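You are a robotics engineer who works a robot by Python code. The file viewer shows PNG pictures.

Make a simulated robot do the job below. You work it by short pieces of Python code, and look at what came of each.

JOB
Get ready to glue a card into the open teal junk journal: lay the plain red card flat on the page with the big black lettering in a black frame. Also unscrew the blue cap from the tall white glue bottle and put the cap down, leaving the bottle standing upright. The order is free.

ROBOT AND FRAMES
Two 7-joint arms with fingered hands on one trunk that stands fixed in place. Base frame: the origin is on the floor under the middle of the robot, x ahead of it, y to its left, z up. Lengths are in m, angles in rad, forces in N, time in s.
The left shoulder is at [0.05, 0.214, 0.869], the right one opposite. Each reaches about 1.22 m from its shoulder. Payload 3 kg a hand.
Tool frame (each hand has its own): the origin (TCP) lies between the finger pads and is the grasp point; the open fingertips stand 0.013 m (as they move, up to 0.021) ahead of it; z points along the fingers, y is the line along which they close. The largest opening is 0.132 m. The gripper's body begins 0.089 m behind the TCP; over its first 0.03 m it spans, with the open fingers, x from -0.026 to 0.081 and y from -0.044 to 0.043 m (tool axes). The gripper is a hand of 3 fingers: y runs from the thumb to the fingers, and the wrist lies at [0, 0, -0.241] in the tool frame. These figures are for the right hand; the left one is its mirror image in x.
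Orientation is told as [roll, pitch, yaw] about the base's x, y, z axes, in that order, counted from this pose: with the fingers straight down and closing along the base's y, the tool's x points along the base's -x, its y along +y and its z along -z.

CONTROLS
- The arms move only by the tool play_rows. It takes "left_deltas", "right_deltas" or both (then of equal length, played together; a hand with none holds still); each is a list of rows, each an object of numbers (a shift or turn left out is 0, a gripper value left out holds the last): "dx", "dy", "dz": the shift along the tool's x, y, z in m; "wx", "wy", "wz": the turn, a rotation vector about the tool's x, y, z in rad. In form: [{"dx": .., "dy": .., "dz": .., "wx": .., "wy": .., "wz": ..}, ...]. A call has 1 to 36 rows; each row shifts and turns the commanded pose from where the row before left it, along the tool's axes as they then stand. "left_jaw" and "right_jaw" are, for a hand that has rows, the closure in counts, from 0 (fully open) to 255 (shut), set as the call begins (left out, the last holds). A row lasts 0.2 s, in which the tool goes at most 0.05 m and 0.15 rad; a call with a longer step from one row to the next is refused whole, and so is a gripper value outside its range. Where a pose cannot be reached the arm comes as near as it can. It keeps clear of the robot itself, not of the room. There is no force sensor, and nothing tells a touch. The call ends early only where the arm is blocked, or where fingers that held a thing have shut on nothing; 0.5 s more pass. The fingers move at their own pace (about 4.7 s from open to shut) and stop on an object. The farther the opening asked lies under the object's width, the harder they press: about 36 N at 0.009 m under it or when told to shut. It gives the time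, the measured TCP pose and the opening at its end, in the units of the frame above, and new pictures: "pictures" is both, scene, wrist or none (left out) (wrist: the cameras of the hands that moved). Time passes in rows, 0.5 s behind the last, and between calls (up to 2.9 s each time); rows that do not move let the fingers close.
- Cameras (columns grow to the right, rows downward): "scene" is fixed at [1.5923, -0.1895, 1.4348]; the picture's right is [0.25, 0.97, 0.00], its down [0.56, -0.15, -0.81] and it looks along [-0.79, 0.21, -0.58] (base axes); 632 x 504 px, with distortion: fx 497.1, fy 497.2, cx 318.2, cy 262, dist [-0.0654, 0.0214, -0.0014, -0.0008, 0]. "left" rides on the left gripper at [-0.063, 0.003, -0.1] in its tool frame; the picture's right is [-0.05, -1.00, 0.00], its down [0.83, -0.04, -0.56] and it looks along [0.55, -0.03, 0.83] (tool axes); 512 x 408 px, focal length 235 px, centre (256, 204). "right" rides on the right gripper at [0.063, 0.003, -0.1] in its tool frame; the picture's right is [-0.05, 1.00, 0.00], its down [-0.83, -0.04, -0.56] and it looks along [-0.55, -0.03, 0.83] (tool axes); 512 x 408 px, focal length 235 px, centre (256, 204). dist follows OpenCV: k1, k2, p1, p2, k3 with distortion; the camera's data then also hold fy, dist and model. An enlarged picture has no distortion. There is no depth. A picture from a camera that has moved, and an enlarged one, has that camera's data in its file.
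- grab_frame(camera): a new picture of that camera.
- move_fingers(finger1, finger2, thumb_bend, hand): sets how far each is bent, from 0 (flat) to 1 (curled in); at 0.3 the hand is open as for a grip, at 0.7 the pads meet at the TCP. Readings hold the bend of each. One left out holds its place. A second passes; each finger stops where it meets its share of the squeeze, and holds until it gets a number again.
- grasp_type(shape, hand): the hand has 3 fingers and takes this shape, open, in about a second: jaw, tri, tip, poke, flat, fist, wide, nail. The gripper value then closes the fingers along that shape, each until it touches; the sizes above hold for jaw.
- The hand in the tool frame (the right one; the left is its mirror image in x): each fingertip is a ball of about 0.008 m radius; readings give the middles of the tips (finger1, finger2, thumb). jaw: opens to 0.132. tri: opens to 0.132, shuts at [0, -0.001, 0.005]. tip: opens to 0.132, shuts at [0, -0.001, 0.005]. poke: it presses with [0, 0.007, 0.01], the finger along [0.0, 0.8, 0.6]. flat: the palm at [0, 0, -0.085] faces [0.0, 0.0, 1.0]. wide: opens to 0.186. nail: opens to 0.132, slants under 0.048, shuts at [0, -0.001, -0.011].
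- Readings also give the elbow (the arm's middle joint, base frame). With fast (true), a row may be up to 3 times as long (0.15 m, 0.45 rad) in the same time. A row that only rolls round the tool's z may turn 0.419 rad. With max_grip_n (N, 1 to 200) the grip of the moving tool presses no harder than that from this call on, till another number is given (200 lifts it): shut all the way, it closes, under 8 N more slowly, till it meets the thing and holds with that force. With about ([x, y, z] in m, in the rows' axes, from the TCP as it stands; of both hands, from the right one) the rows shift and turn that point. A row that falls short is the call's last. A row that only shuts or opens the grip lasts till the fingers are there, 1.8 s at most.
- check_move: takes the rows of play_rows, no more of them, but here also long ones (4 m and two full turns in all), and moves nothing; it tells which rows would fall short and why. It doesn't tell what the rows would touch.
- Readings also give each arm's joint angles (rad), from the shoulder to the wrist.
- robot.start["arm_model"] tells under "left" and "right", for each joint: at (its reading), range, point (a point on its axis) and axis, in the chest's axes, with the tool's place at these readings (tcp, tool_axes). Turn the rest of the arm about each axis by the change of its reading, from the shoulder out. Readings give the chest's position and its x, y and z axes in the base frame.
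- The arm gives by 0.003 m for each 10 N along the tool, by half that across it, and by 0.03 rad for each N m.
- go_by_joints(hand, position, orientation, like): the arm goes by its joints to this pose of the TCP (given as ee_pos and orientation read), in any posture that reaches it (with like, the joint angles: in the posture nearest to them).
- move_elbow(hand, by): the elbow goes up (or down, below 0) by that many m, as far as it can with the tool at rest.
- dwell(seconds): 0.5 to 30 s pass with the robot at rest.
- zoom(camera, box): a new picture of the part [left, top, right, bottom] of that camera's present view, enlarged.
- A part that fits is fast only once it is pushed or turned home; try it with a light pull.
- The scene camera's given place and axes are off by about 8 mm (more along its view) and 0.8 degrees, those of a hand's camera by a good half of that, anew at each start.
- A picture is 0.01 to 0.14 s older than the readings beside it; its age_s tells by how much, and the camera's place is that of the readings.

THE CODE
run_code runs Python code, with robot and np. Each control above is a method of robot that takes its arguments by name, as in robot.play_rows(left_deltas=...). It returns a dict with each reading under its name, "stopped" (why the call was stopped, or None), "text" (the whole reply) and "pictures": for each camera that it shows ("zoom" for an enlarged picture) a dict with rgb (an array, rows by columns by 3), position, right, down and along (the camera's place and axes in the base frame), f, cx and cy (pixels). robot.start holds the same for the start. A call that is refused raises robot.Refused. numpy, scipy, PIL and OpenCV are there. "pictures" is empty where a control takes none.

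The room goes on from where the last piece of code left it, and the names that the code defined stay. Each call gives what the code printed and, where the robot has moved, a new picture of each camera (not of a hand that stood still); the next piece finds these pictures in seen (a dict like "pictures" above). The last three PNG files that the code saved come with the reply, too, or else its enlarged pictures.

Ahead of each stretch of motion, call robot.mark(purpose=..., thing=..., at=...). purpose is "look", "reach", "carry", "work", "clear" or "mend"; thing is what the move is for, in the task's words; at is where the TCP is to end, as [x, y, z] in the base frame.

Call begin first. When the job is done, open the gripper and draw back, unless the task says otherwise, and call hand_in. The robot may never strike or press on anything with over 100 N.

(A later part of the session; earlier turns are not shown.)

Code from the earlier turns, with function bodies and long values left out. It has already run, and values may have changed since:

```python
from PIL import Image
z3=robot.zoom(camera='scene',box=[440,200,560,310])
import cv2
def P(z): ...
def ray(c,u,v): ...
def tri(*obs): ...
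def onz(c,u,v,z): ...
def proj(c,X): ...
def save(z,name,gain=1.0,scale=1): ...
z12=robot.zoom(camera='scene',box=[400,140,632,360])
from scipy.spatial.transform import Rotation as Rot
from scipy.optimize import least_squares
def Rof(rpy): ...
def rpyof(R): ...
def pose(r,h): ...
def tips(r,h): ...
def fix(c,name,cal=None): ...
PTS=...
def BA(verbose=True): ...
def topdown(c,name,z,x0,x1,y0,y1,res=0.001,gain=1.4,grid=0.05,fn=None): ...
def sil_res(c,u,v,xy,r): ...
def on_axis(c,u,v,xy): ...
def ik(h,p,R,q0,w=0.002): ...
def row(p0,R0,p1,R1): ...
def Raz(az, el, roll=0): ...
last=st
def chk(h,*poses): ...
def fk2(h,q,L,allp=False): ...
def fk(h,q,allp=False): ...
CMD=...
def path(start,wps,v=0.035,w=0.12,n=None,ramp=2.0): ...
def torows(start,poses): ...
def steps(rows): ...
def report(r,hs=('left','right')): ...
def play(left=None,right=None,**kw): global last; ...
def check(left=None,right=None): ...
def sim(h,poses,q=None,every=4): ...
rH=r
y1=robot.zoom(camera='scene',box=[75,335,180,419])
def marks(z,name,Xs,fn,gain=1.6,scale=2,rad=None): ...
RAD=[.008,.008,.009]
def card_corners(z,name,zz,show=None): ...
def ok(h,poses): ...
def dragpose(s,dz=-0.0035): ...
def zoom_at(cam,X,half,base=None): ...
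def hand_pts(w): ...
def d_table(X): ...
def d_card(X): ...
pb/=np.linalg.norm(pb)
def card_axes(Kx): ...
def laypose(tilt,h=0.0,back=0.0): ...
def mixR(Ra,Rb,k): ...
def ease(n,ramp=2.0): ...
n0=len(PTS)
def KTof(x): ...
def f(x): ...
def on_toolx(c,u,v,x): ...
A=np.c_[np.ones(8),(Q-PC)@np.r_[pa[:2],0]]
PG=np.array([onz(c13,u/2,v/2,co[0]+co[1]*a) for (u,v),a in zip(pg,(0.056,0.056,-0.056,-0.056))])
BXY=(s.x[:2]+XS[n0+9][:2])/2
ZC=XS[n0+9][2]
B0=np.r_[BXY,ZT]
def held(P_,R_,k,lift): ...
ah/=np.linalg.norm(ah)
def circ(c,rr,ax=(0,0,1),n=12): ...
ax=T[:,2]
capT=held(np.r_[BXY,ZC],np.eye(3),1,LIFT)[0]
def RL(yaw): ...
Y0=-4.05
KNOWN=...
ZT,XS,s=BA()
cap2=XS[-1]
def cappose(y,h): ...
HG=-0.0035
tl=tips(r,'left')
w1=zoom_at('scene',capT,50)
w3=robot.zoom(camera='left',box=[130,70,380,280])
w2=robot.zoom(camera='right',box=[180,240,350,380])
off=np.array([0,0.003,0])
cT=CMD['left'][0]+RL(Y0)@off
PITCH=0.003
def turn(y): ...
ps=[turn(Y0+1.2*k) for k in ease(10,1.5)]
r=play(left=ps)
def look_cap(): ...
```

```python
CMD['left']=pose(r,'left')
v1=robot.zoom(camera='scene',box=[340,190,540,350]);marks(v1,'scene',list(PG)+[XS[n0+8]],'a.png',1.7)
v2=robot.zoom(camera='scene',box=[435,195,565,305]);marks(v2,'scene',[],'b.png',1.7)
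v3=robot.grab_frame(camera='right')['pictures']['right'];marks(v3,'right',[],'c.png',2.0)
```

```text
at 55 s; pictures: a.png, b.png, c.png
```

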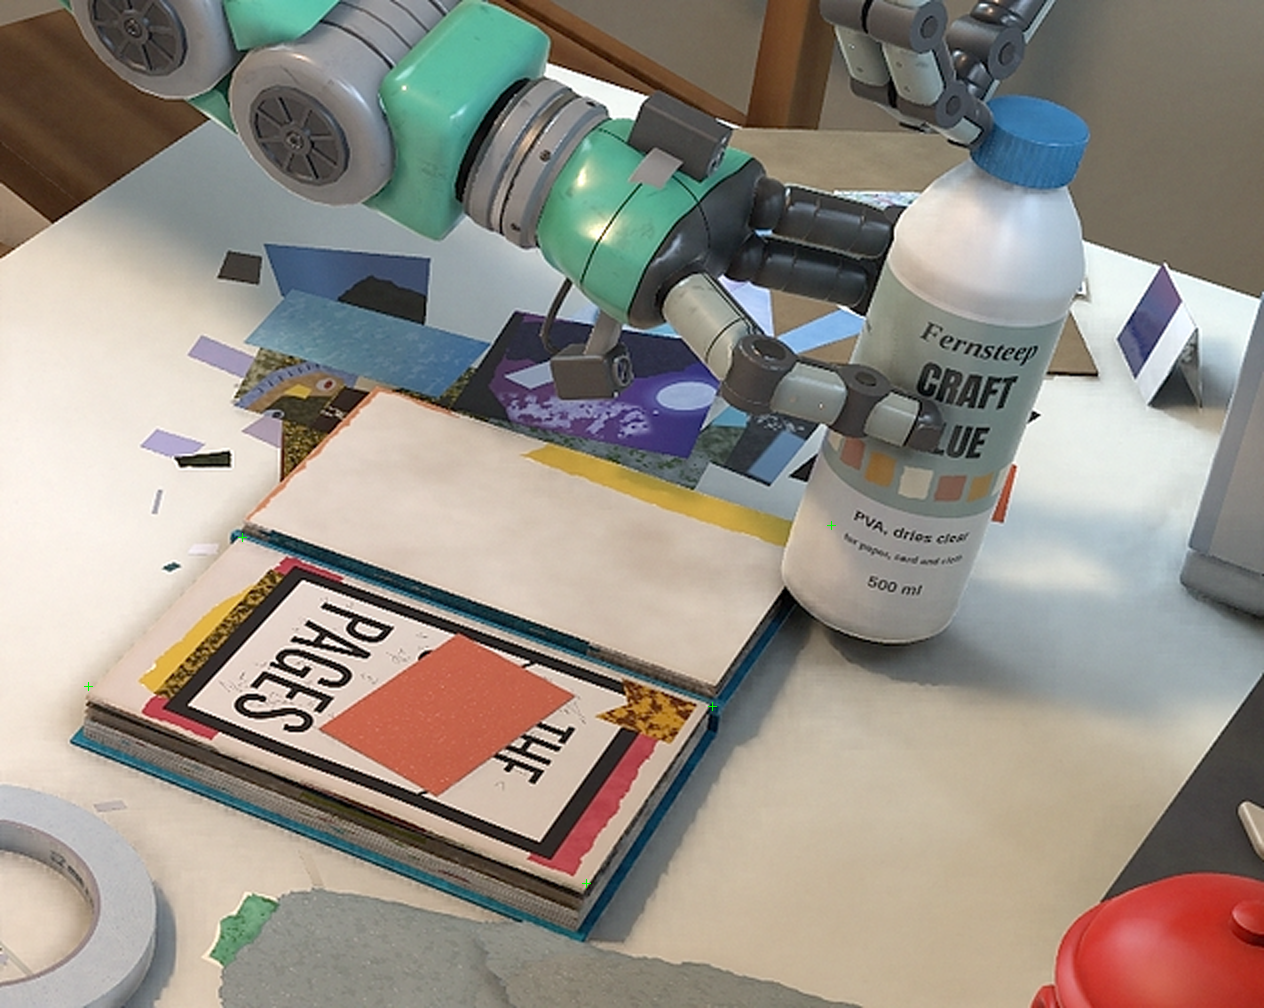

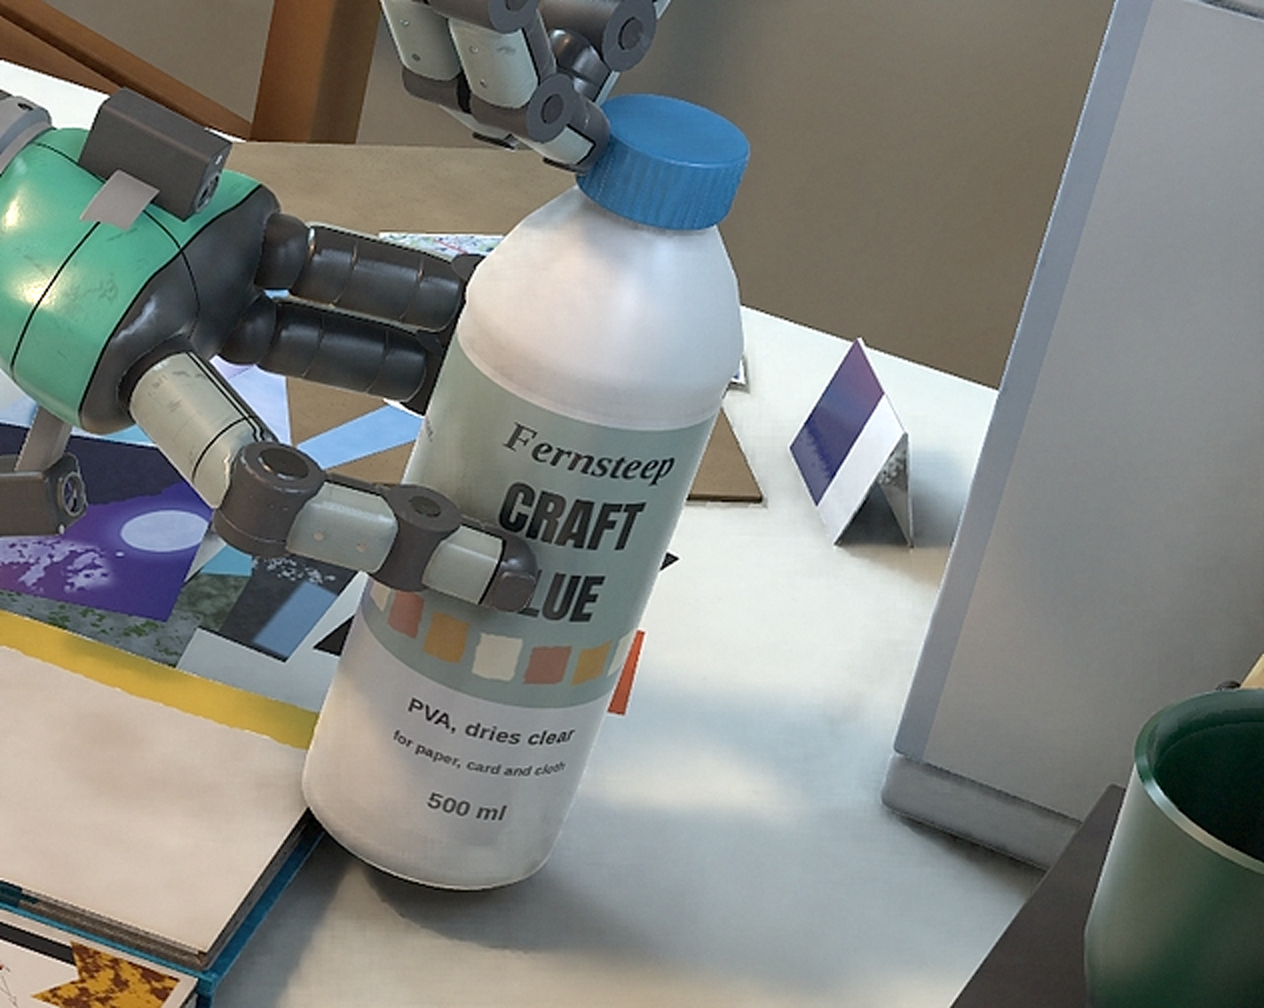

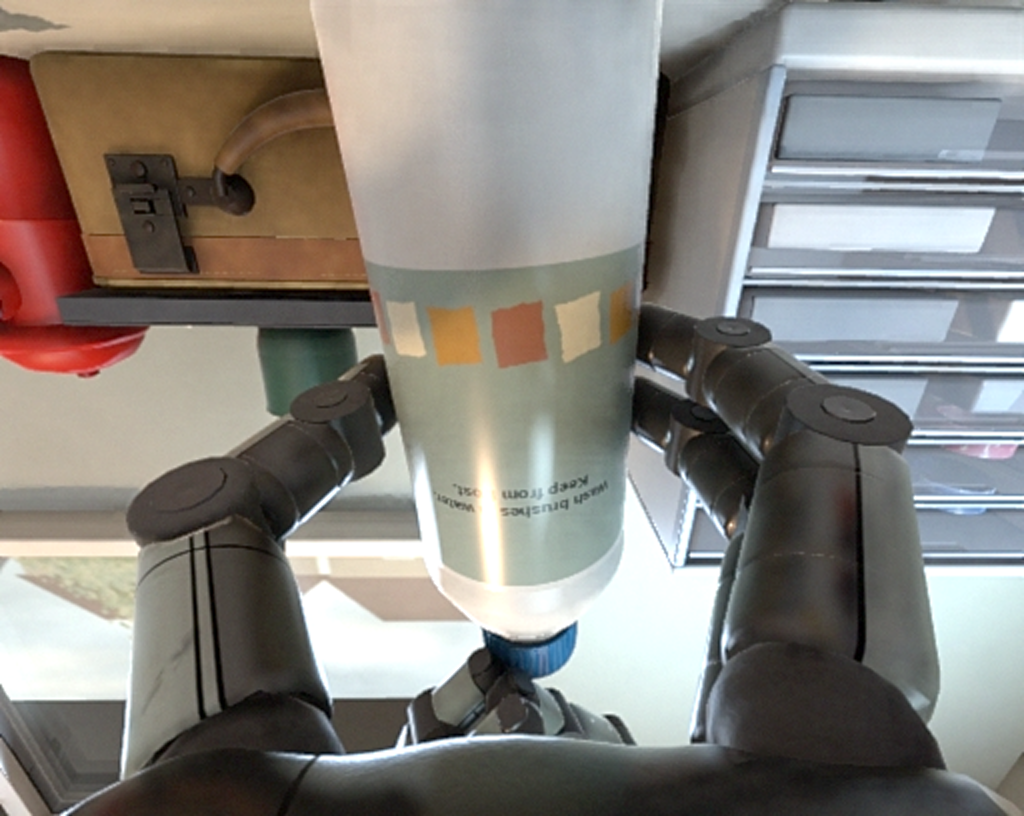

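```python
def fit_bottle(sil,caps,x0=None,H=None):
    # x: cap top centre (3), axis lean (2)
    def f(x):
        a=np.r_[x[3:5],1.];a/=np.linalg.norm(a);res=[]
        for c,u,v in sil:
            o,d=ray(c,u,v);nrm=np.cross(d,a);nrm/=np.linalg.norm(nrm);res.append(abs((x[:3]-o)@nrm)-0.0312)
        for c,u,v in caps:
            o,d=ray(c,u,v);res+=list(np.cross(x[:3]-o,d))
        return np.array(res)
    s=least_squares(f,x0 if x0 is not None else [0.845,0.40,0.948,0.05,0.05],x_scale=[.01,.01,.01,.1,.1]);a=np.r_[s.x[3:5],1.];a/=np.linalg.norm(a)
    print('top',s.x[:3],'axis',a,'tilt',np.degrees(np.arccos(a[2])).round(2),'foot',s.x[:3]-(ZC-ZT)*a,'res',(s.fun*1000).round(1));return s.x[:3],a
cS=fix(v2,'scene');cR=fix(v3,'right');cL=fix(seen['left'],'left')
v4=robot.zoom(camera='left',box=[130,70,380,280]);cL=fix(v4,'left')
sil=[(cS,u/2,v/2) for u,v in ((447,350),(410,460),(340,665),(314,745),(715,420),(662,570),(604,705),(560,830))]+[(cR,u/2,v/2) for u,v in ((313,10),(363,260),(418,530),(661,10),(645,250),(627,510))]+[(cL,u/2,v/2) for u,v in ((386,130),(383,290),(620,110),(678,250))]
top,a=fit_bottle(sil,[(cS,672/2,133/2)])
p,R=pose(r,'right');print('axis in tool',R.T@a,'TCP off axis',np.cross(p-top,a),(p-top)@a)
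tl=tips(r,'left');print((tl-top)@a,np.linalg.norm(np.cross(tl-top,a),axis=1))
print('foot to page edge',(top-(ZC-ZT)*a-XS[n0+8])@pb)
```

```text
top [0.8375 0.4085 0.9483] axis [0.0167 0.1164 0.9931] tilt 6.75 foot [0.8343 0.3856 0.7532] res [-0.2 -0.3 -0.2 -0.5 -0.5  0.4 -0.9 -0.1 -0.   0.2  0.3  0.1  0.2  0.1 -0.  -0.3 -0.3 -0.   0.  -0.  -0.1]
axis in tool [-0.9958  0.0084 -0.0909] TCP off axis [ 0.0001 -0.0013  0.0002] -0.09928876723887745
[-0.0057 -0.0009 -0.0009] [0.0355 0.0218 0.026 ]
foot to page edge 0.023382897482839178
at 55 s; pictures: 178_zoom.png
```

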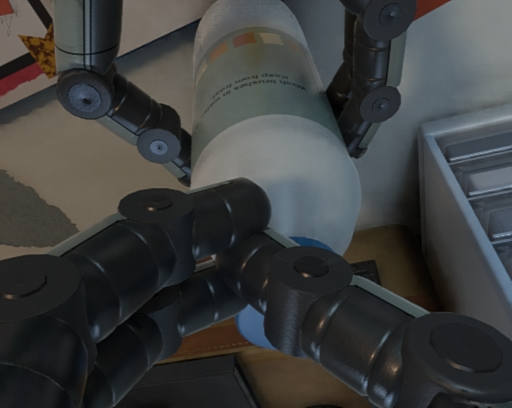

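```python
def unwrap(c,top,a,az0=-100,az1=30,res=0.125):
    e=np.array([1.,0,0]);e=e-a*(a@e);e/=np.linalg.norm(e);g=np.cross(a,e)
    th=np.radians(np.arange(az0,az1,res));out=[]
    for hs,rr in ((np.arange(0.003,-0.021,-0.0002),0.017),(np.arange(-0.058,-0.10,-0.0003),0.0312)):
        X=top+hs[:,None,None]*a+rr*(np.cos(th)[None,:,None]*e+np.sin(th)[None,:,None]*g)
        uv=proj(c,X);out.append(cv2.remap(np.ascontiguousarray(c['rgb']),uv[0].astype(np.float32)-.5,uv[1].astype(np.float32)-.5,cv2.INTER_CUBIC))
    return np.vstack(out)
import glob,os
print([(os.path.basename(f)) for f in sorted(glob.glob('*_zoom.png'))][-22:])
print(Image.open(sorted(glob.glob('*_zoom.png'))[-1]).info)
v5=zoom_at('scene',top-0.05*a,50)
A=unwrap(fix(z3,'scene'),np.r_[BXY,ZC],np.array([0,0,1.]));B=unwrap(fix(v5,'scene'),top,a)
save({'rgb':np.vstack([A,B])},'a.png',2.2,1.2)
```

```text
[]
Traceback (most recent call last):
  File "code45", line 11, in <module>
    print(Image.open(sorted(glob.glob('*_zoom.png'))[-1]).info)
                     ~~~~~~~~~~~~~~~~~~~~~~~~~~~~~~~^^^^
IndexError: list index out of range
at 55 s; pictures: none, as the robot has not moved
```

```python
v5=zoom_at('scene',top-0.05*a,50)
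A=unwrap(fix(z3,'scene'),np.r_[BXY,ZC],np.array([0,0,1.]));B=unwrap(fix(v5,'scene'),top,a)
save({'rgb':np.vstack([A,B])},'a.png',2.2,1.2)
for U in (A,B):
    g=U[45:80,:,2].astype(float).mean(0);g=g-cv2.GaussianBlur(g[None],(0,0),40)[0];th=np.radians(np.arange(-100,30,0.125));wv=np.hanning(len(g))
    sp=[(N,np.sum(wv*g*np.exp(-1j*N*(th+np.radians(35))))) for N in range(24,70)];N,cz=max(sp,key=lambda x:abs(x[1]));print(N,abs(cz),np.degrees(np.angle(cz))/N)
```

```text
36 420.46715533390375 3.242565424534697
38 979.0988792185636 0.24280553502025673
at 55 s; pictures: a.png
```

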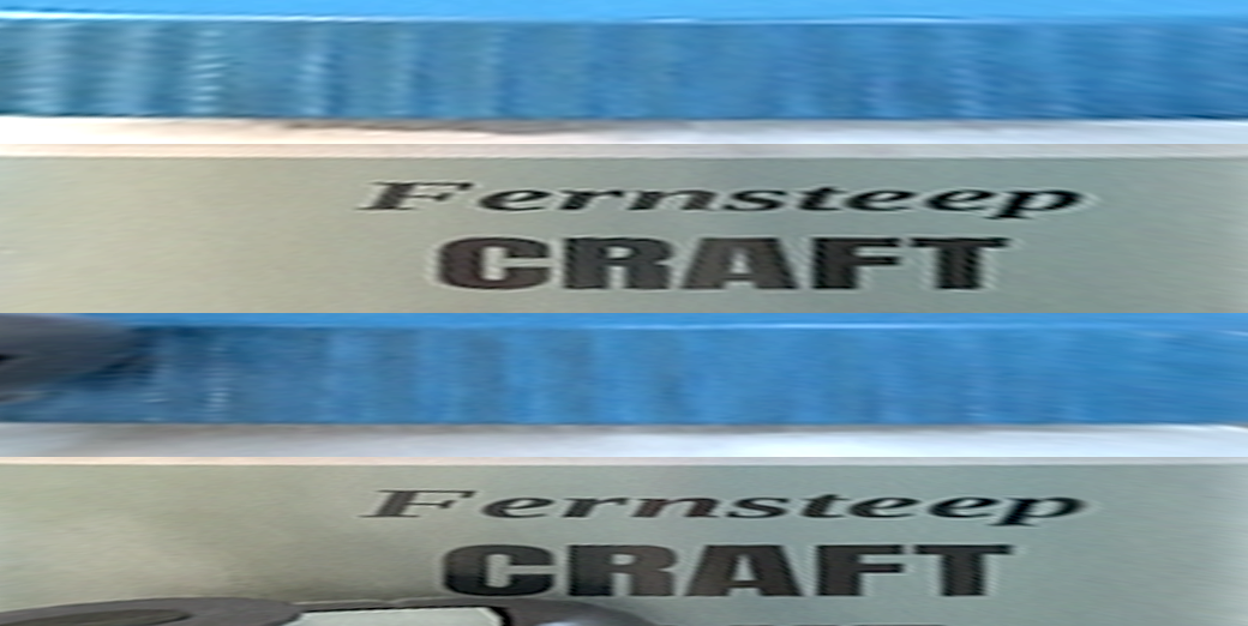

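```python
p,R=pose(r,'right');a_t=R.T@a;foot_t=R.T@(top+((p-top)@a-0.0978)*a-p);print(a_t,foot_t)
def align(u,v):
    w=np.cross(u,v);return Rot.from_rotvec(w/max(np.linalg.norm(w),1e-12)*np.arccos(np.clip(u@v,-1,1))).as_matrix()
Ru=align(a,np.array([0,0,1.]))@R
B1=B0+0.006*pb
pU=B1-Ru@foot_t;print(pU,Ru[:,2],'cam low',(pU+Ru@[0.081,0,-0.11])[2])
Y0=-4.1
capW=B1+0.2015*ax
n=14
pl0,Rl0=CMD['left']
pl=path(CMD['left'],[(pl0-0.007*Rl0[:,0]+0.012*ax,Rl0,0.006),(capW+0.037*ax,RL(Y0))],w=0.14,n=n,ramp=1.5)
pr=[CMD['right']]*2+path(CMD['right'],[(pU+[0,0,0.012],Ru,0.006),(pU+[0,0,-0.0005],Ru,0.004)],w=0.03,n=n-2,ramp=1.5)
check(left=pl,right=pr)
robot.mark(purpose='mend',thing='tall white glue bottle',at=[float(x) for x in pU])
r=play(left=pl,right=pr,left_jaw=145)
v2=robot.zoom(camera='scene',box=[435,195,565,305]);BM=circ(B1+[0,0,0.055],0.0312)+circ(B1+[0,0,0.133],0.0312)+circ(B1+[0,0,ZC-ZT],0.017)+circ(B1,0.027)
marks(v2,'scene',BM,'b.png',1.7)
v3=robot.grab_frame(camera='right')['pictures']['right'];marks(v3,'right',BM,'c.png',2.0)
v4=robot.zoom(camera='left',box=[20,0,360,270]);marks(v4,'left',BM,'a.png',1.6)
```

```text
[-0.9958  0.0084 -0.0909] [ 0.0975 -0.0001  0.0078]
[0.8548 0.3992 0.8378] [ 0.7961  0.5983 -0.0909] cam low 0.7671655724561948
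[(14, np.float64(0.0065), np.float64(0.207)), (14, np.float64(0.0052), np.float64(0.026))]
every row is in reach
left fingertips at the last pose, as now bent (base frame): [[0.807, 0.4, 0.969], [0.817, 0.378, 0.97], [0.813, 0.39, 0.973]]
right fingertips at the last pose, as now bent (base frame): [[0.836, 0.432, 0.824], [0.839, 0.434, 0.848], [0.879, 0.375, 0.836]]
t 58.6 stopped None
left pos [0.815  0.3924 0.9736] err mm [-2.1  1.6 -2. ] rot err [-0.003 -0.003 -0.004] w 0.057 bend [0.53, 0.52, 0.53]
  tips [[-0.0126, 0.0361, 0.0054], [0.0116, 0.0373, 0.0062], [-0.0002, -0.0377, 0.0036]] q [0.082, 0.361, 0.094, 0.066, -0.079, 0.543, -2.8] elbow [0.5266, 0.3163, 1.2653]
right pos [0.8549 0.4025 0.8397] err mm [0.1 3.3 2.4] rot err [-0.013  0.001  0.   ] w 0.0541 bend [0.53, 0.54, 0.54]
  tips [[0.0121, 0.0366, 0.0051], [-0.0122, 0.0349, 0.005], [-0.0007, -0.0348, 0.0029]] q [-0.225, 0.508, -0.311, 0.169, 0.374, -0.188, -1.845] elbow [0.4815, 0.0799, 1.0043]
at 59 s; pictures: scene, right, left, b.png, c.png, a.png
```

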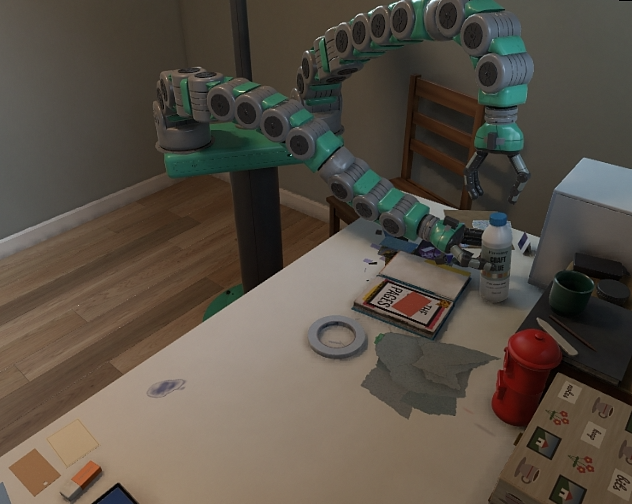

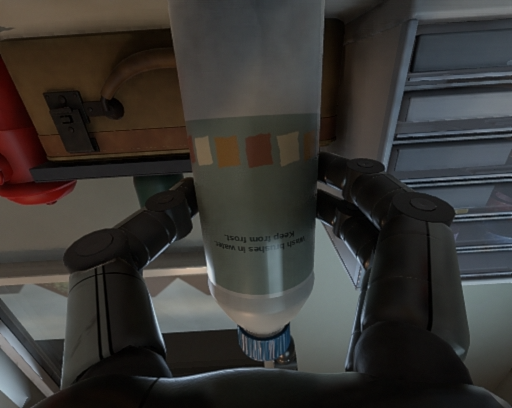

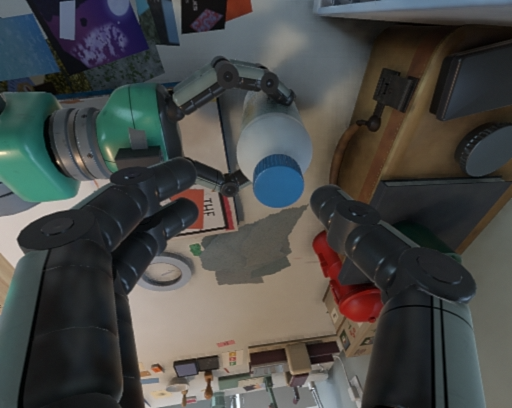

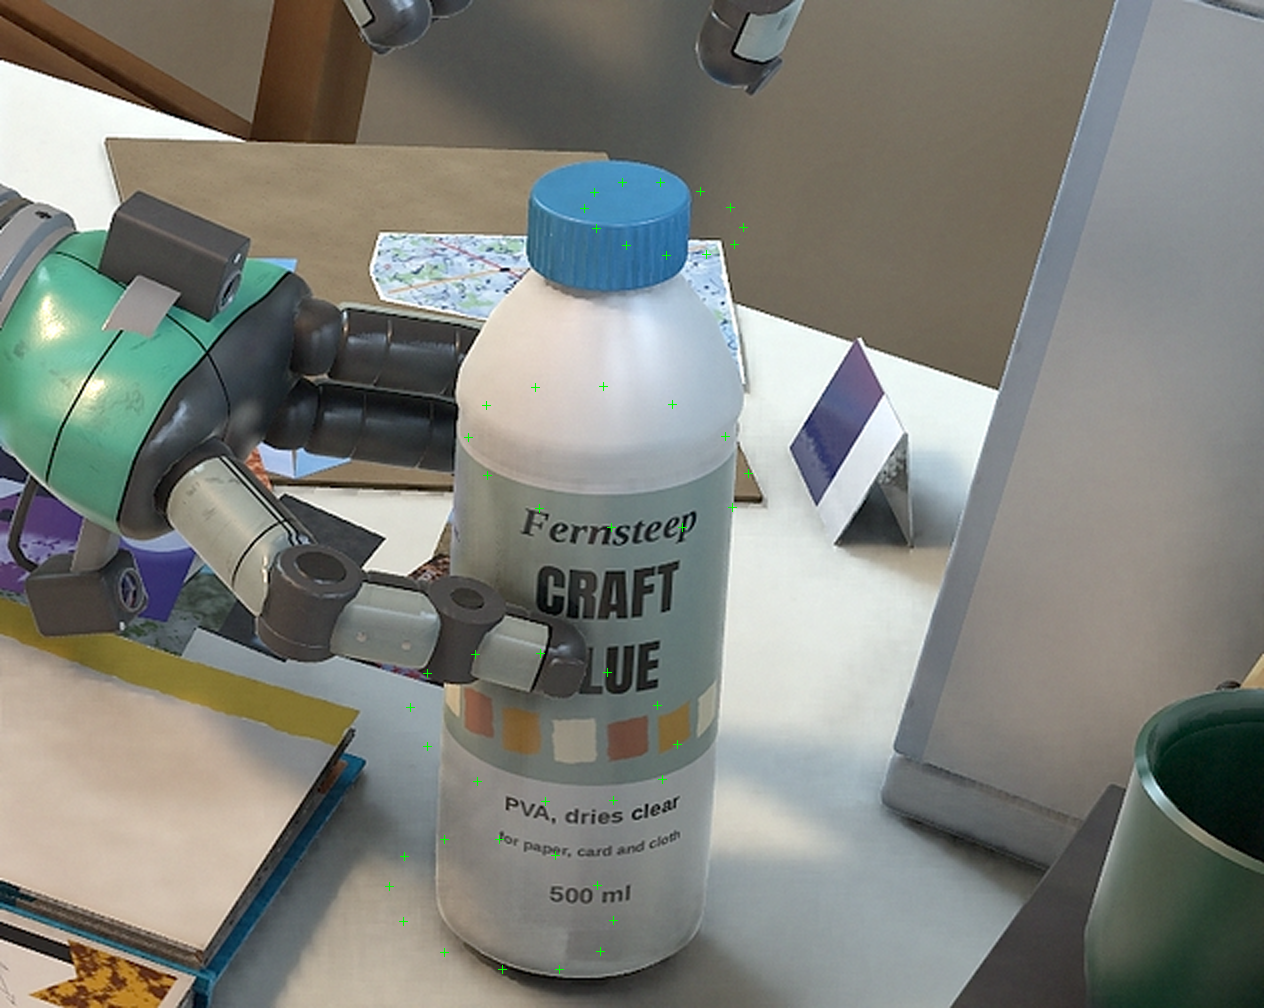

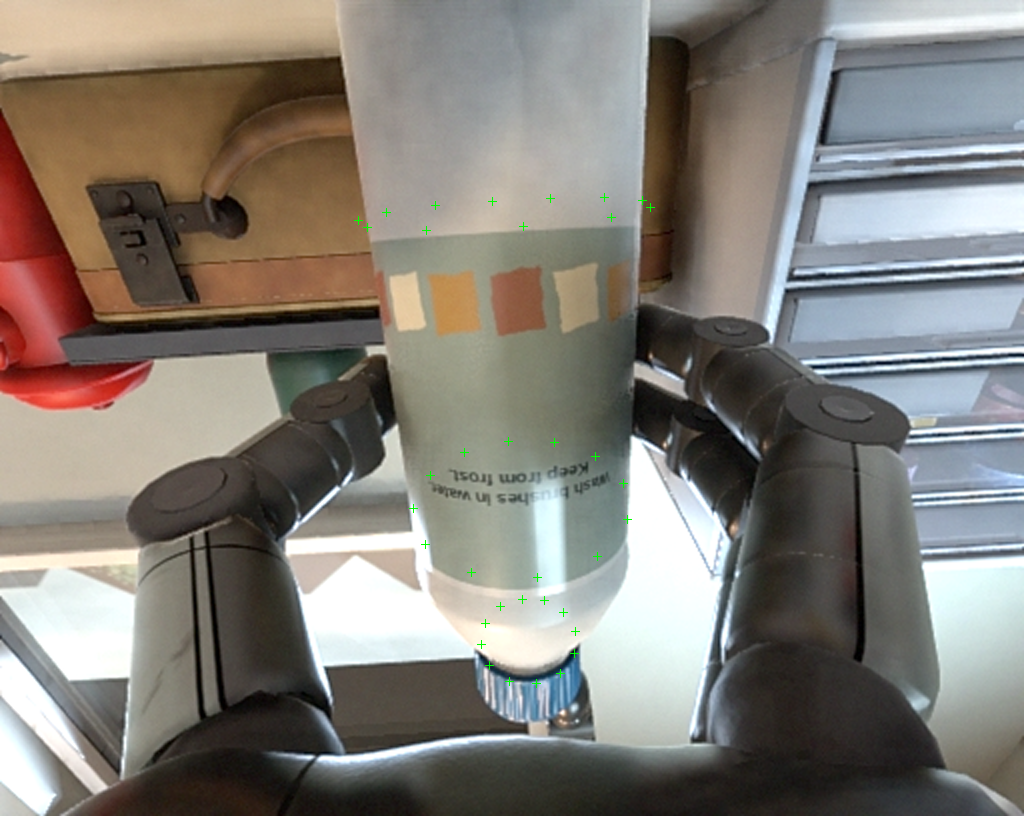

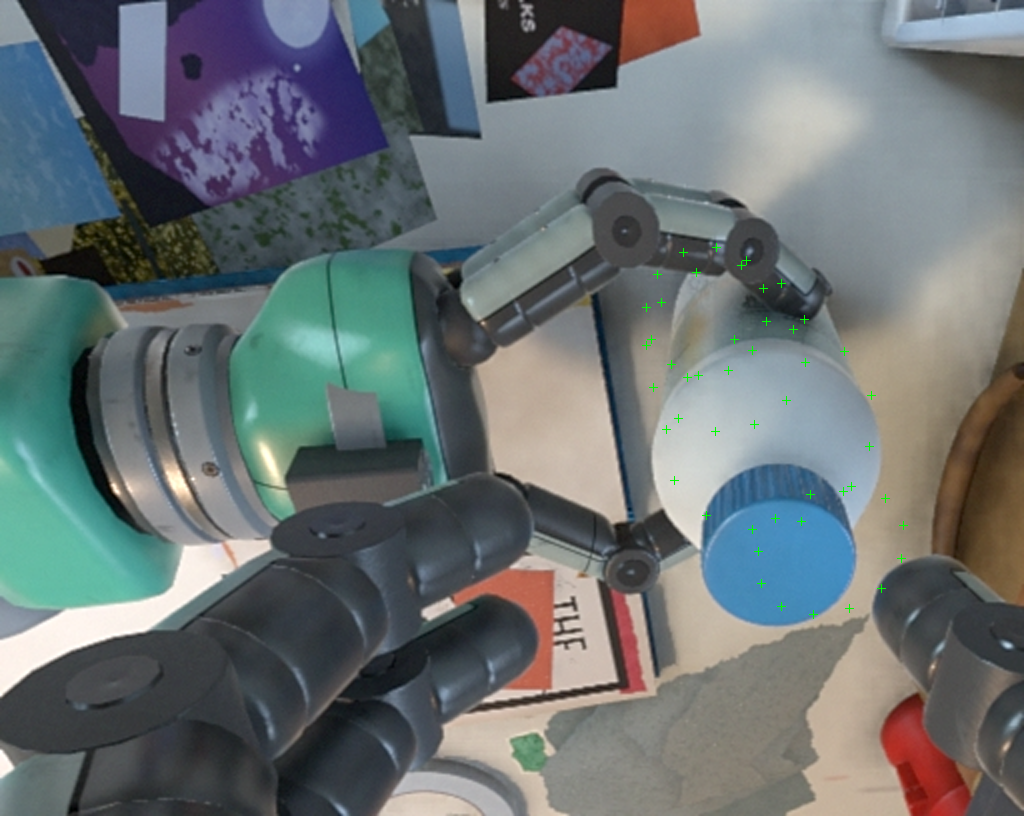

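```python
cS=fix(v2,'scene');cR=fix(v3,'right');cL=fix(v4,'left')
sil=[(cS,u/2,v/2) for u,v in ((455,450),(452,530),(442,730),(437,880),(736,460),(728,600),(716,740),(704,900))]+[(cR,u/2,v/2) for u,v in ((337,10),(371,235),(413,530),(650,10),(641,220),(629,520))]
top,a=fit_bottle(sil,[(cS,610/2,194/2),(cL,778/2,562/2)])
p,R=pose(r,'right');print('axis in tool',R.T@a,R.T@(top+((p-top)@a)*a-p))
print('finger',on_toolx(cL,626/2,231/2,-0.022),on_toolx(cL,751/2,247/2,-0.021),on_toolx(cL,462/2,335/2,-0.012))
print('thumb',on_toolx(cS,322/2,568/2,-0.013),on_toolx(cS,470/2,598/2,-0.011),R.T@(tri((cS,470/2,598/2),(cL,630/2,573/2))[0]-p))
print('top box',R.T@(tri((cS,250/2,238/2),(cL,421/2,441/2))[0]-p),R.T@(tri((cS,138/2,192/2),(cL,298/2,449/2))[0]-p))
# joints at bend 0.58 from the earlier hover picture
p_,R_=p,R;p,R=pose(rH,'right');cy=fix(y1,'scene')
print('0.58 finger',on_toolx(cy,943/2,219/2,-0.022),on_toolx(cy,908/2,466/2,-0.021),'thumb',on_toolx(cy,196/2,322/2,-0.013),on_toolx(cy,342/2,518/2,-0.011))
p,R=p_,R_
```

```text
top [0.8435 0.3915 0.9383] axis [-0.1171 -0.0895  0.9891] tilt 8.47 foot [0.8665 0.4091 0.7439] res [-0.2 -0.3  0.1 -0.2 -0.5  0.1 -0.2 -0.1  0.3 -0.2 -0.3  0.2 -0.1 -0.4 -0.   0.1  0.1  0.1  0.   0. ]
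axis in tool [-0.9695 -0.0021 -0.2452] [ 0.0003 -0.0018 -0.001 ]
finger [-0.022   0.0513 -0.0453] [-0.021   0.0469 -0.0121] [-0.012   0.0253 -0.0894]
thumb [-0.013  -0.0625 -0.0452] [-0.011  -0.046  -0.0151] [-0.0138 -0.0532 -0.031 ]
top box [-0.0422  0.0085 -0.1032] [-0.0414  0.0082 -0.1324]
0.58 finger [-0.022   0.0514 -0.0433] [-0.021   0.0429 -0.0103] thumb [-0.013  -0.0524 -0.0444] [-0.011  -0.0362 -0.0146]
at 59 s; pictures: none, as the robot has not moved
```

```python
def sync(h,N=14):
    rng=np.random.default_rng(1);D=[]
    for i in range(N):
        d=rng.normal(size=3)*0.2;w=rng.normal(size=3)*0.9
        q=robot.check_move(**{h+'_deltas':[dict(zip(['dx','dy','dz','wx','wy','wz'],map(float,np.r_[d,w])))]})
        D.append((d,Rot.from_rotvec(w).as_matrix(),np.array(q[h+' fingertips at the last pose, as now bent (base frame)'])))
    p0,R0=CMD[h];t0=np.array(last[h+'_fingertips'])
    def f(x):
        R=Rot.from_rotvec(x[3:6]).as_matrix()@R0;t=t0+x[6:].reshape(3,3)
        return np.concatenate([(p0+x[:3]+(d+t@Rw.T)@R.T-o).ravel() for d,Rw,o in D])
    s=least_squares(f,np.zeros(15),x_scale=0.01);print(h,'shift',s.x[:6],'rms',s.fun.std(),'tips',np.abs(s.x[6:]).max())
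    return (p0+s.x[:3],Rot.from_rotvec(s.x[3:6]).as_matrix()@R0)
SY={h:sync(h) for h in ('left','right')}
CMD.update(SY);report(last)
```

```text
left shift [-0.0017  0.0007 -0.0022  0.0013  0.0013 -0.0035] rms 0.00029418024753925055 tips 0.0006693269548006265
right shift [ 0.0007  0.0021 -0.001  -0.0137  0.0023  0.0021] rms 0.000257172126598411 tips 0.0008335436453008744
t 58.6 stopped None
left pos [0.815  0.3924 0.9736] err mm [-0.5  0.9  0.3] rot err [-0.004 -0.005 -0.   ] w 0.057 bend [0.53, 0.52, 0.53]
  tips [[-0.0126, 0.0361, 0.0054], [0.0116, 0.0373, 0.0062], [-0.0002, -0.0377, 0.0036]] q [0.082, 0.361, 0.094, 0.066, -0.079, 0.543, -2.8] elbow [0.5266, 0.3163, 1.2653]
right pos [0.8549 0.4025 0.8397] err mm [-0.6  1.2  3.3] rot err [ 0.001 -0.001 -0.002] w 0.0541 bend [0.53, 0.54, 0.54]
  tips [[0.0121, 0.0366, 0.0051], [-0.0122, 0.0349, 0.005], [-0.0007, -0.0348, 0.0029]] q [-0.225, 0.508, -0.311, 0.169, 0.374, -0.188, -1.845] elbow [0.4815, 0.0799, 1.0043]
at 59 s; pictures: scene
```

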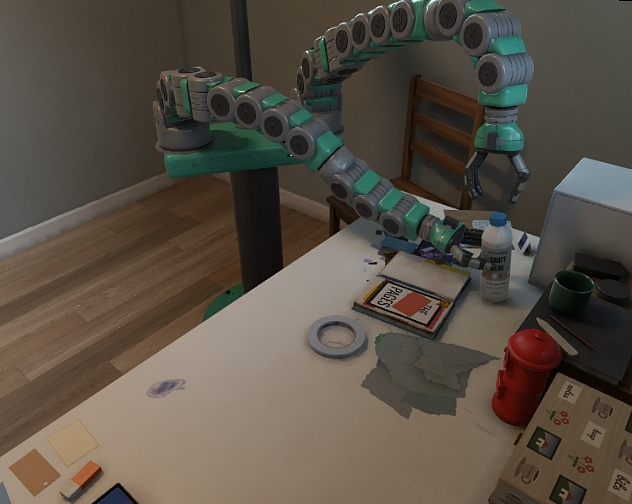

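```python
Ru=Raz(37,14.5,0);pU=np.array([0.8535,0.4005,0.8372])
ps=path(CMD['right'],[(np.array([0.855,0.402,0.8425]),mixR(CMD['right'][1],Ru,0.15),0.005),(pU+[0,0,0.004],Ru),(pU,Ru,0.003)],w=0.045,ramp=1.2)
Rd=Raz(37,12,0);pD=np.array([0.854,0.399,0.855])+0.046*Rd[:,2]
check(right=ps+[(pD,Rd)])
robot.mark(purpose='mend',thing='tall white glue bottle',at=[float(x) for x in pU])
r=play(right=ps)
v2=robot.zoom(camera='scene',box=[435,195,565,305]);marks(v2,'scene',BM,'b.png',1.7)
v3=robot.grab_frame(camera='right')['pictures']['right'];marks(v3,'right',BM,'c.png',2.0)
v4=robot.zoom(camera='left',box=[20,0,360,270]);marks(v4,'left',BM,'a.png',1.6)
```

```text
[(8, np.float64(0.0453), np.float64(0.055))]
every row is in reach
right fingertips at the last pose, as now bent (base frame): [[0.87, 0.457, 0.833], [0.875, 0.458, 0.856], [0.913, 0.4, 0.845]]
t 60.4 stopped None
right pos [0.8534 0.4013 0.8375] err mm [-0.1  0.8  0.3] rot err [-0.    -0.004 -0.   ] w 0.0541 bend [0.53, 0.54, 0.54]
  tips [[0.0118, 0.0356, 0.0052], [-0.0122, 0.0349, 0.005], [-0.0007, -0.0348, 0.0029]] q [-0.3, 0.476, -0.264, 0.183, 0.431, -0.124, -1.862] elbow [0.4795, 0.0909, 1.0407]
at 60 s; pictures: scene, right, b.png, c.png, a.png
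```

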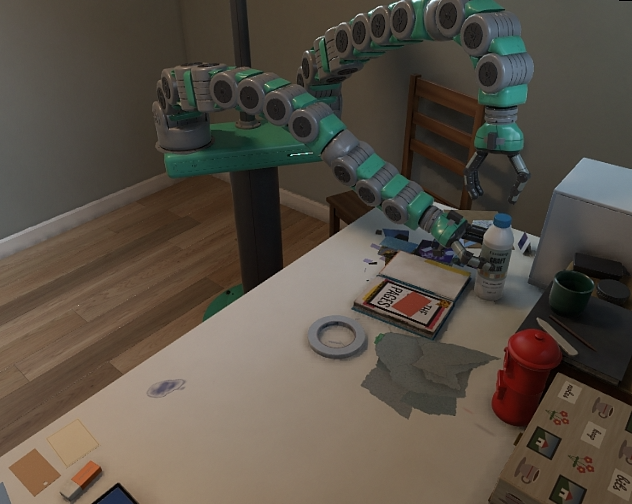

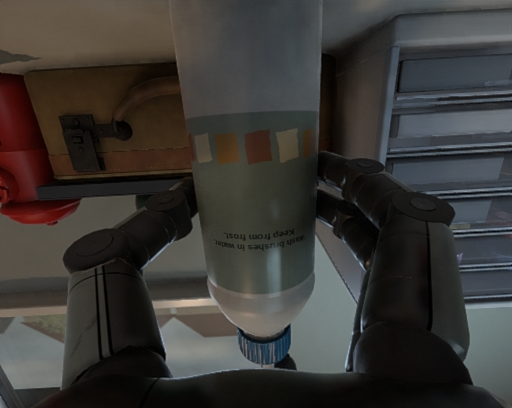

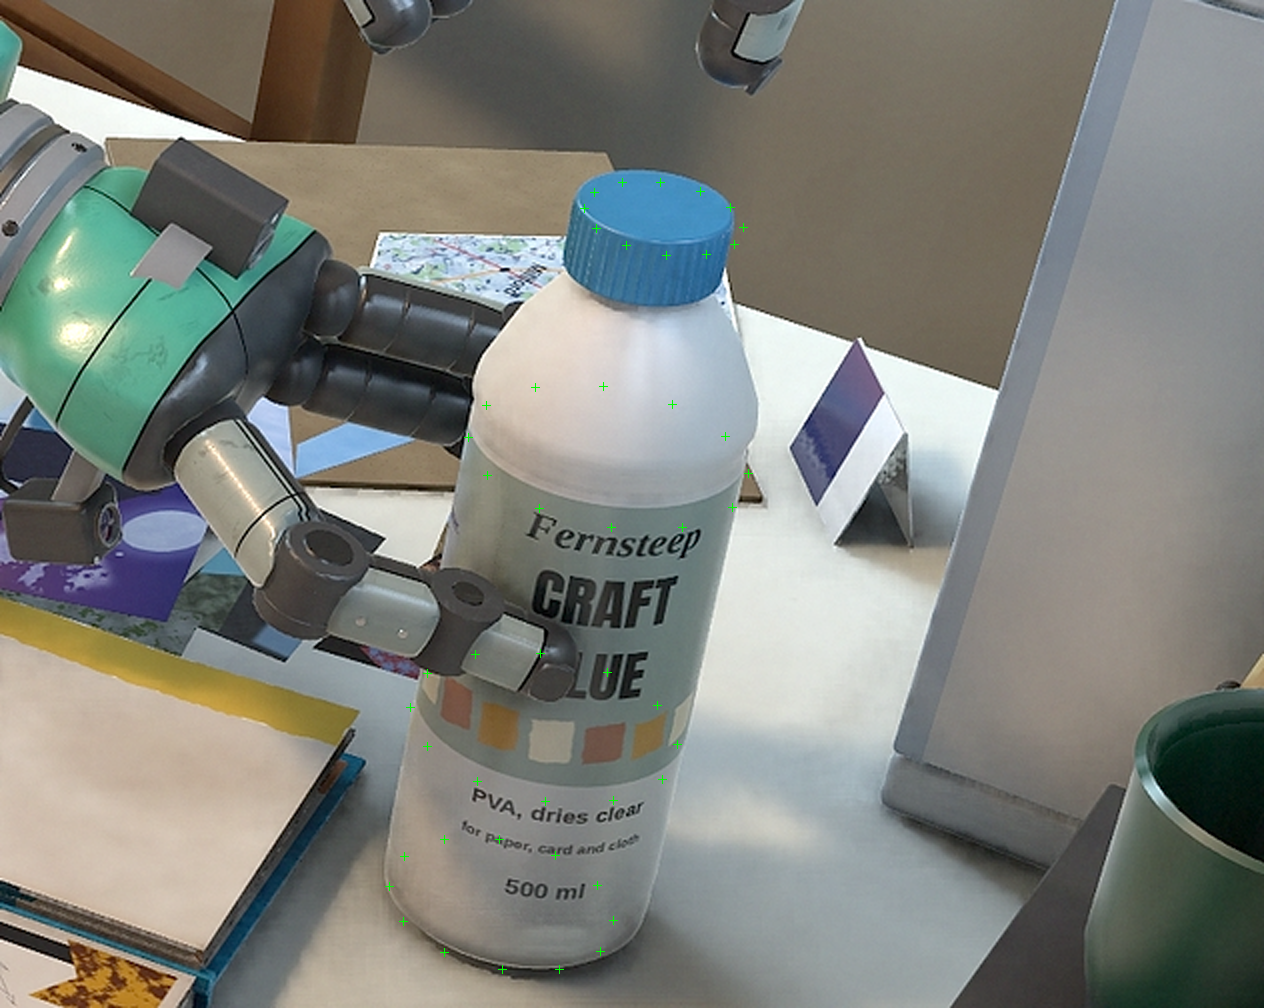

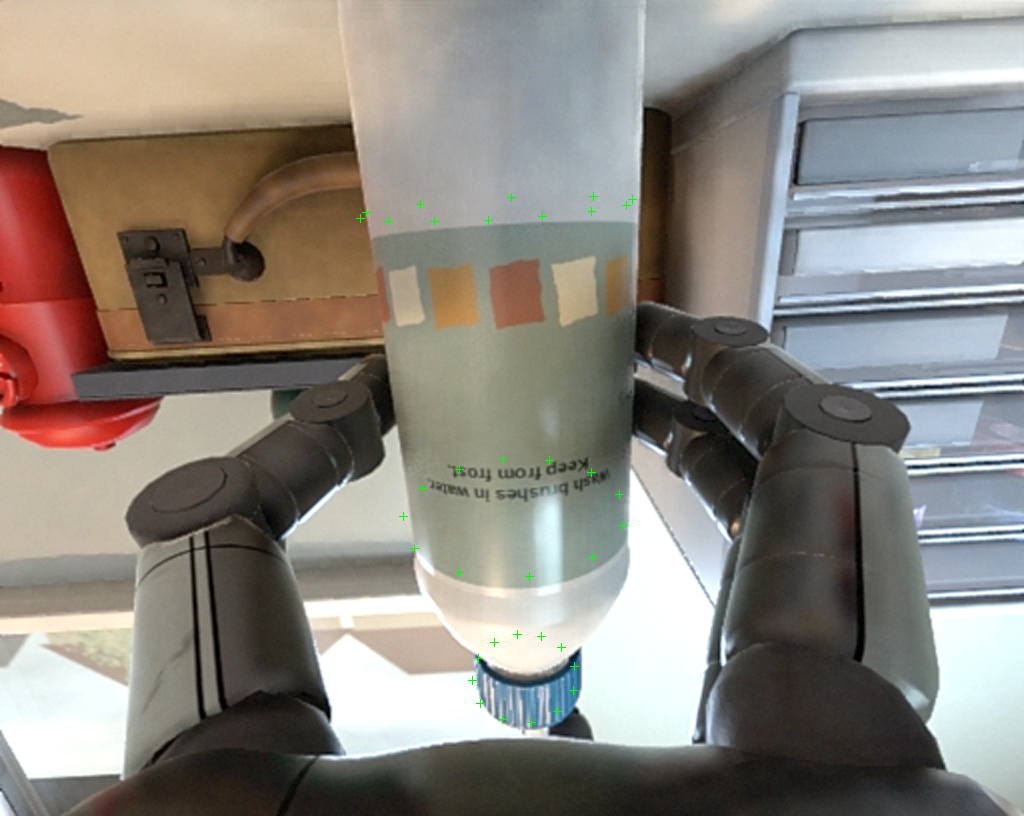

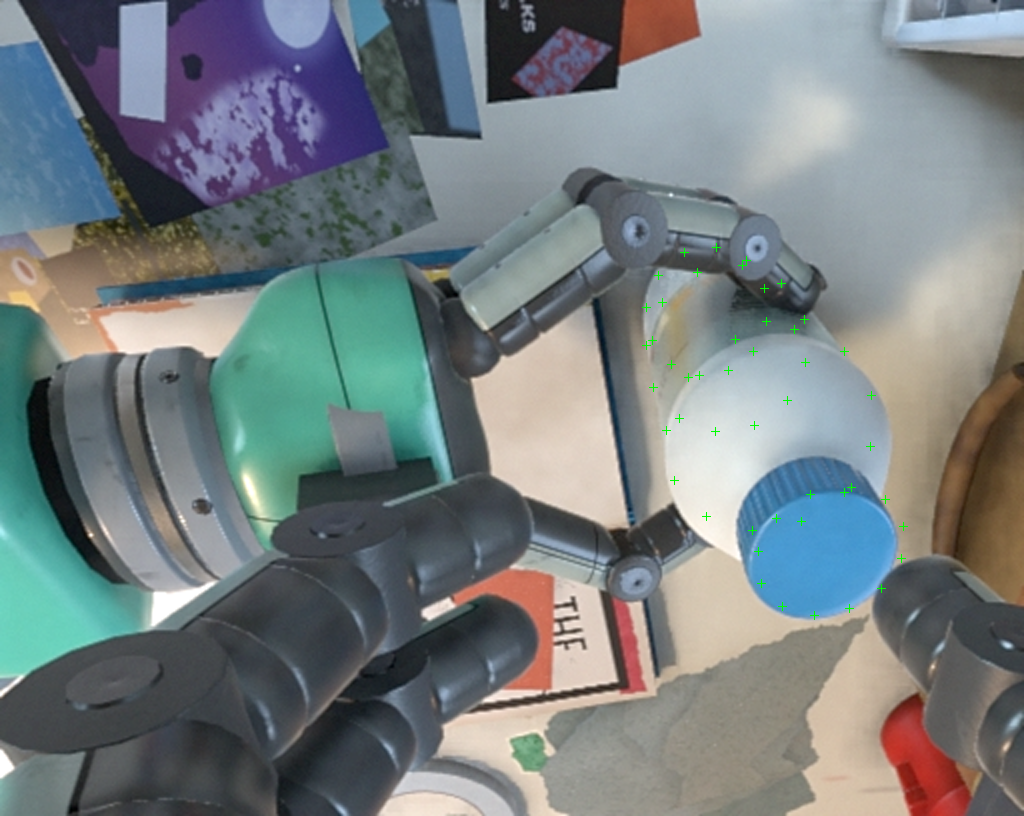

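```python
Lh=PTS[n0+9][1][1][1]   # left picture taken during the carry
cA=fix(Lh,'left');cB=fix(v4,'left');cR=fix(v3,'right')
for nm,X in (('board corner',tri((cA,432/2,662/2),(fix(z12,'scene'),608/1.5,482/1.5))),('handle boss',tri((cA,281/2,638/2),(cR,246/2,261/2))),('latch',tri((cA,215/2,680/2),(cR,153/2,278/2)))):
    print(nm,X,'ahead',(X[0]-B1)@ah,'left',(X[0]-B1)@np.cross([0,0,1],ah))
for z in (0.76,0.78,0.80): X=onz(cB,935/2,510/2,z);print('handle',X,(X-B1)@ah)
```

```text
board corner (array([0.9853, 0.4373, 0.8635]), [0.0035, 0.0035]) ahead 0.128267671506359 left -0.048851702591763836
handle boss (array([1.0406, 0.3705, 0.803 ]), [0.0007, 0.0007]) ahead 0.13223617175196475 left -0.1354479898294647
latch (array([1.0666, 0.3351, 0.808 ]), [0.0044, 0.0044]) ahead 0.13166862895474996 left -0.17938294234682609
handle [1.0056 0.3962 0.76  ] 0.1197027801535641
handle [0.9897 0.399  0.78  ] 0.10866994087922523
handle [0.9738 0.4017 0.8   ] 0.09763710160488634
at 60 s; pictures: none, as the robot has not moved
```

```python
Bc=np.array([0.8533,0.4003,0.855])
Rd=Raz(37,11,0);pD=Bc+0.046*Rd[:,2]+0.001*Rd[:,1]
st_=(pU+[0,0,-0.001],Ru)
ps=[st_]*3+path(st_,[(pD,Rd)],v=0.012,ramp=1.5)
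check(right=ps)
robot.mark(purpose='mend',thing='tall white glue bottle',at=[float(x) for x in pD])
r=play(right=ps,right_jaw=112)
def three(BM=[]):
    global v2,v3,v4
    v2=robot.zoom(camera='scene',box=[435,185,565,305]);marks(v2,'scene',BM,'b.png',1.7)
    v3=robot.grab_frame(camera='right')['pictures']['right'];marks(v3,'right',BM,'c.png',2.0)
    v4=robot.zoom(camera='left',box=[100,20,400,260]);marks(v4,'left',BM,'a.png',1.6)
B1=np.r_[Bc[:2],ZT];BM=circ(B1+[0,0,0.055],0.0312)+circ(B1+[0,0,0.133],0.0312)+circ(B1+[0,0,ZC-ZT],0.017)
three(BM)
```

```text
[(9, np.float64(0.0099), np.float64(0.013))]
every row is in reach
right fingertips at the last pose, as now bent (base frame): [[0.869, 0.459, 0.833], [0.873, 0.461, 0.857], [0.912, 0.402, 0.845]]
t 62.6 stopped None
right pos [0.8893 0.4286 0.8464] err mm [0.5 0.3 0.2] rot err [-0.003  0.001  0.002] w 0.0732 bend [0.48, 0.48, 0.48]
  tips [[0.012, 0.0447, 0.0048], [-0.0121, 0.0451, 0.0049], [0.0005, -0.0468, 0.0039]] q [-0.431, 0.536, -0.157, 0.096, 0.41, -0.082, -1.963] elbow [0.4944, 0.1027, 0.996]
at 63 s; pictures: scene, right, b.png, c.png, a.png
```

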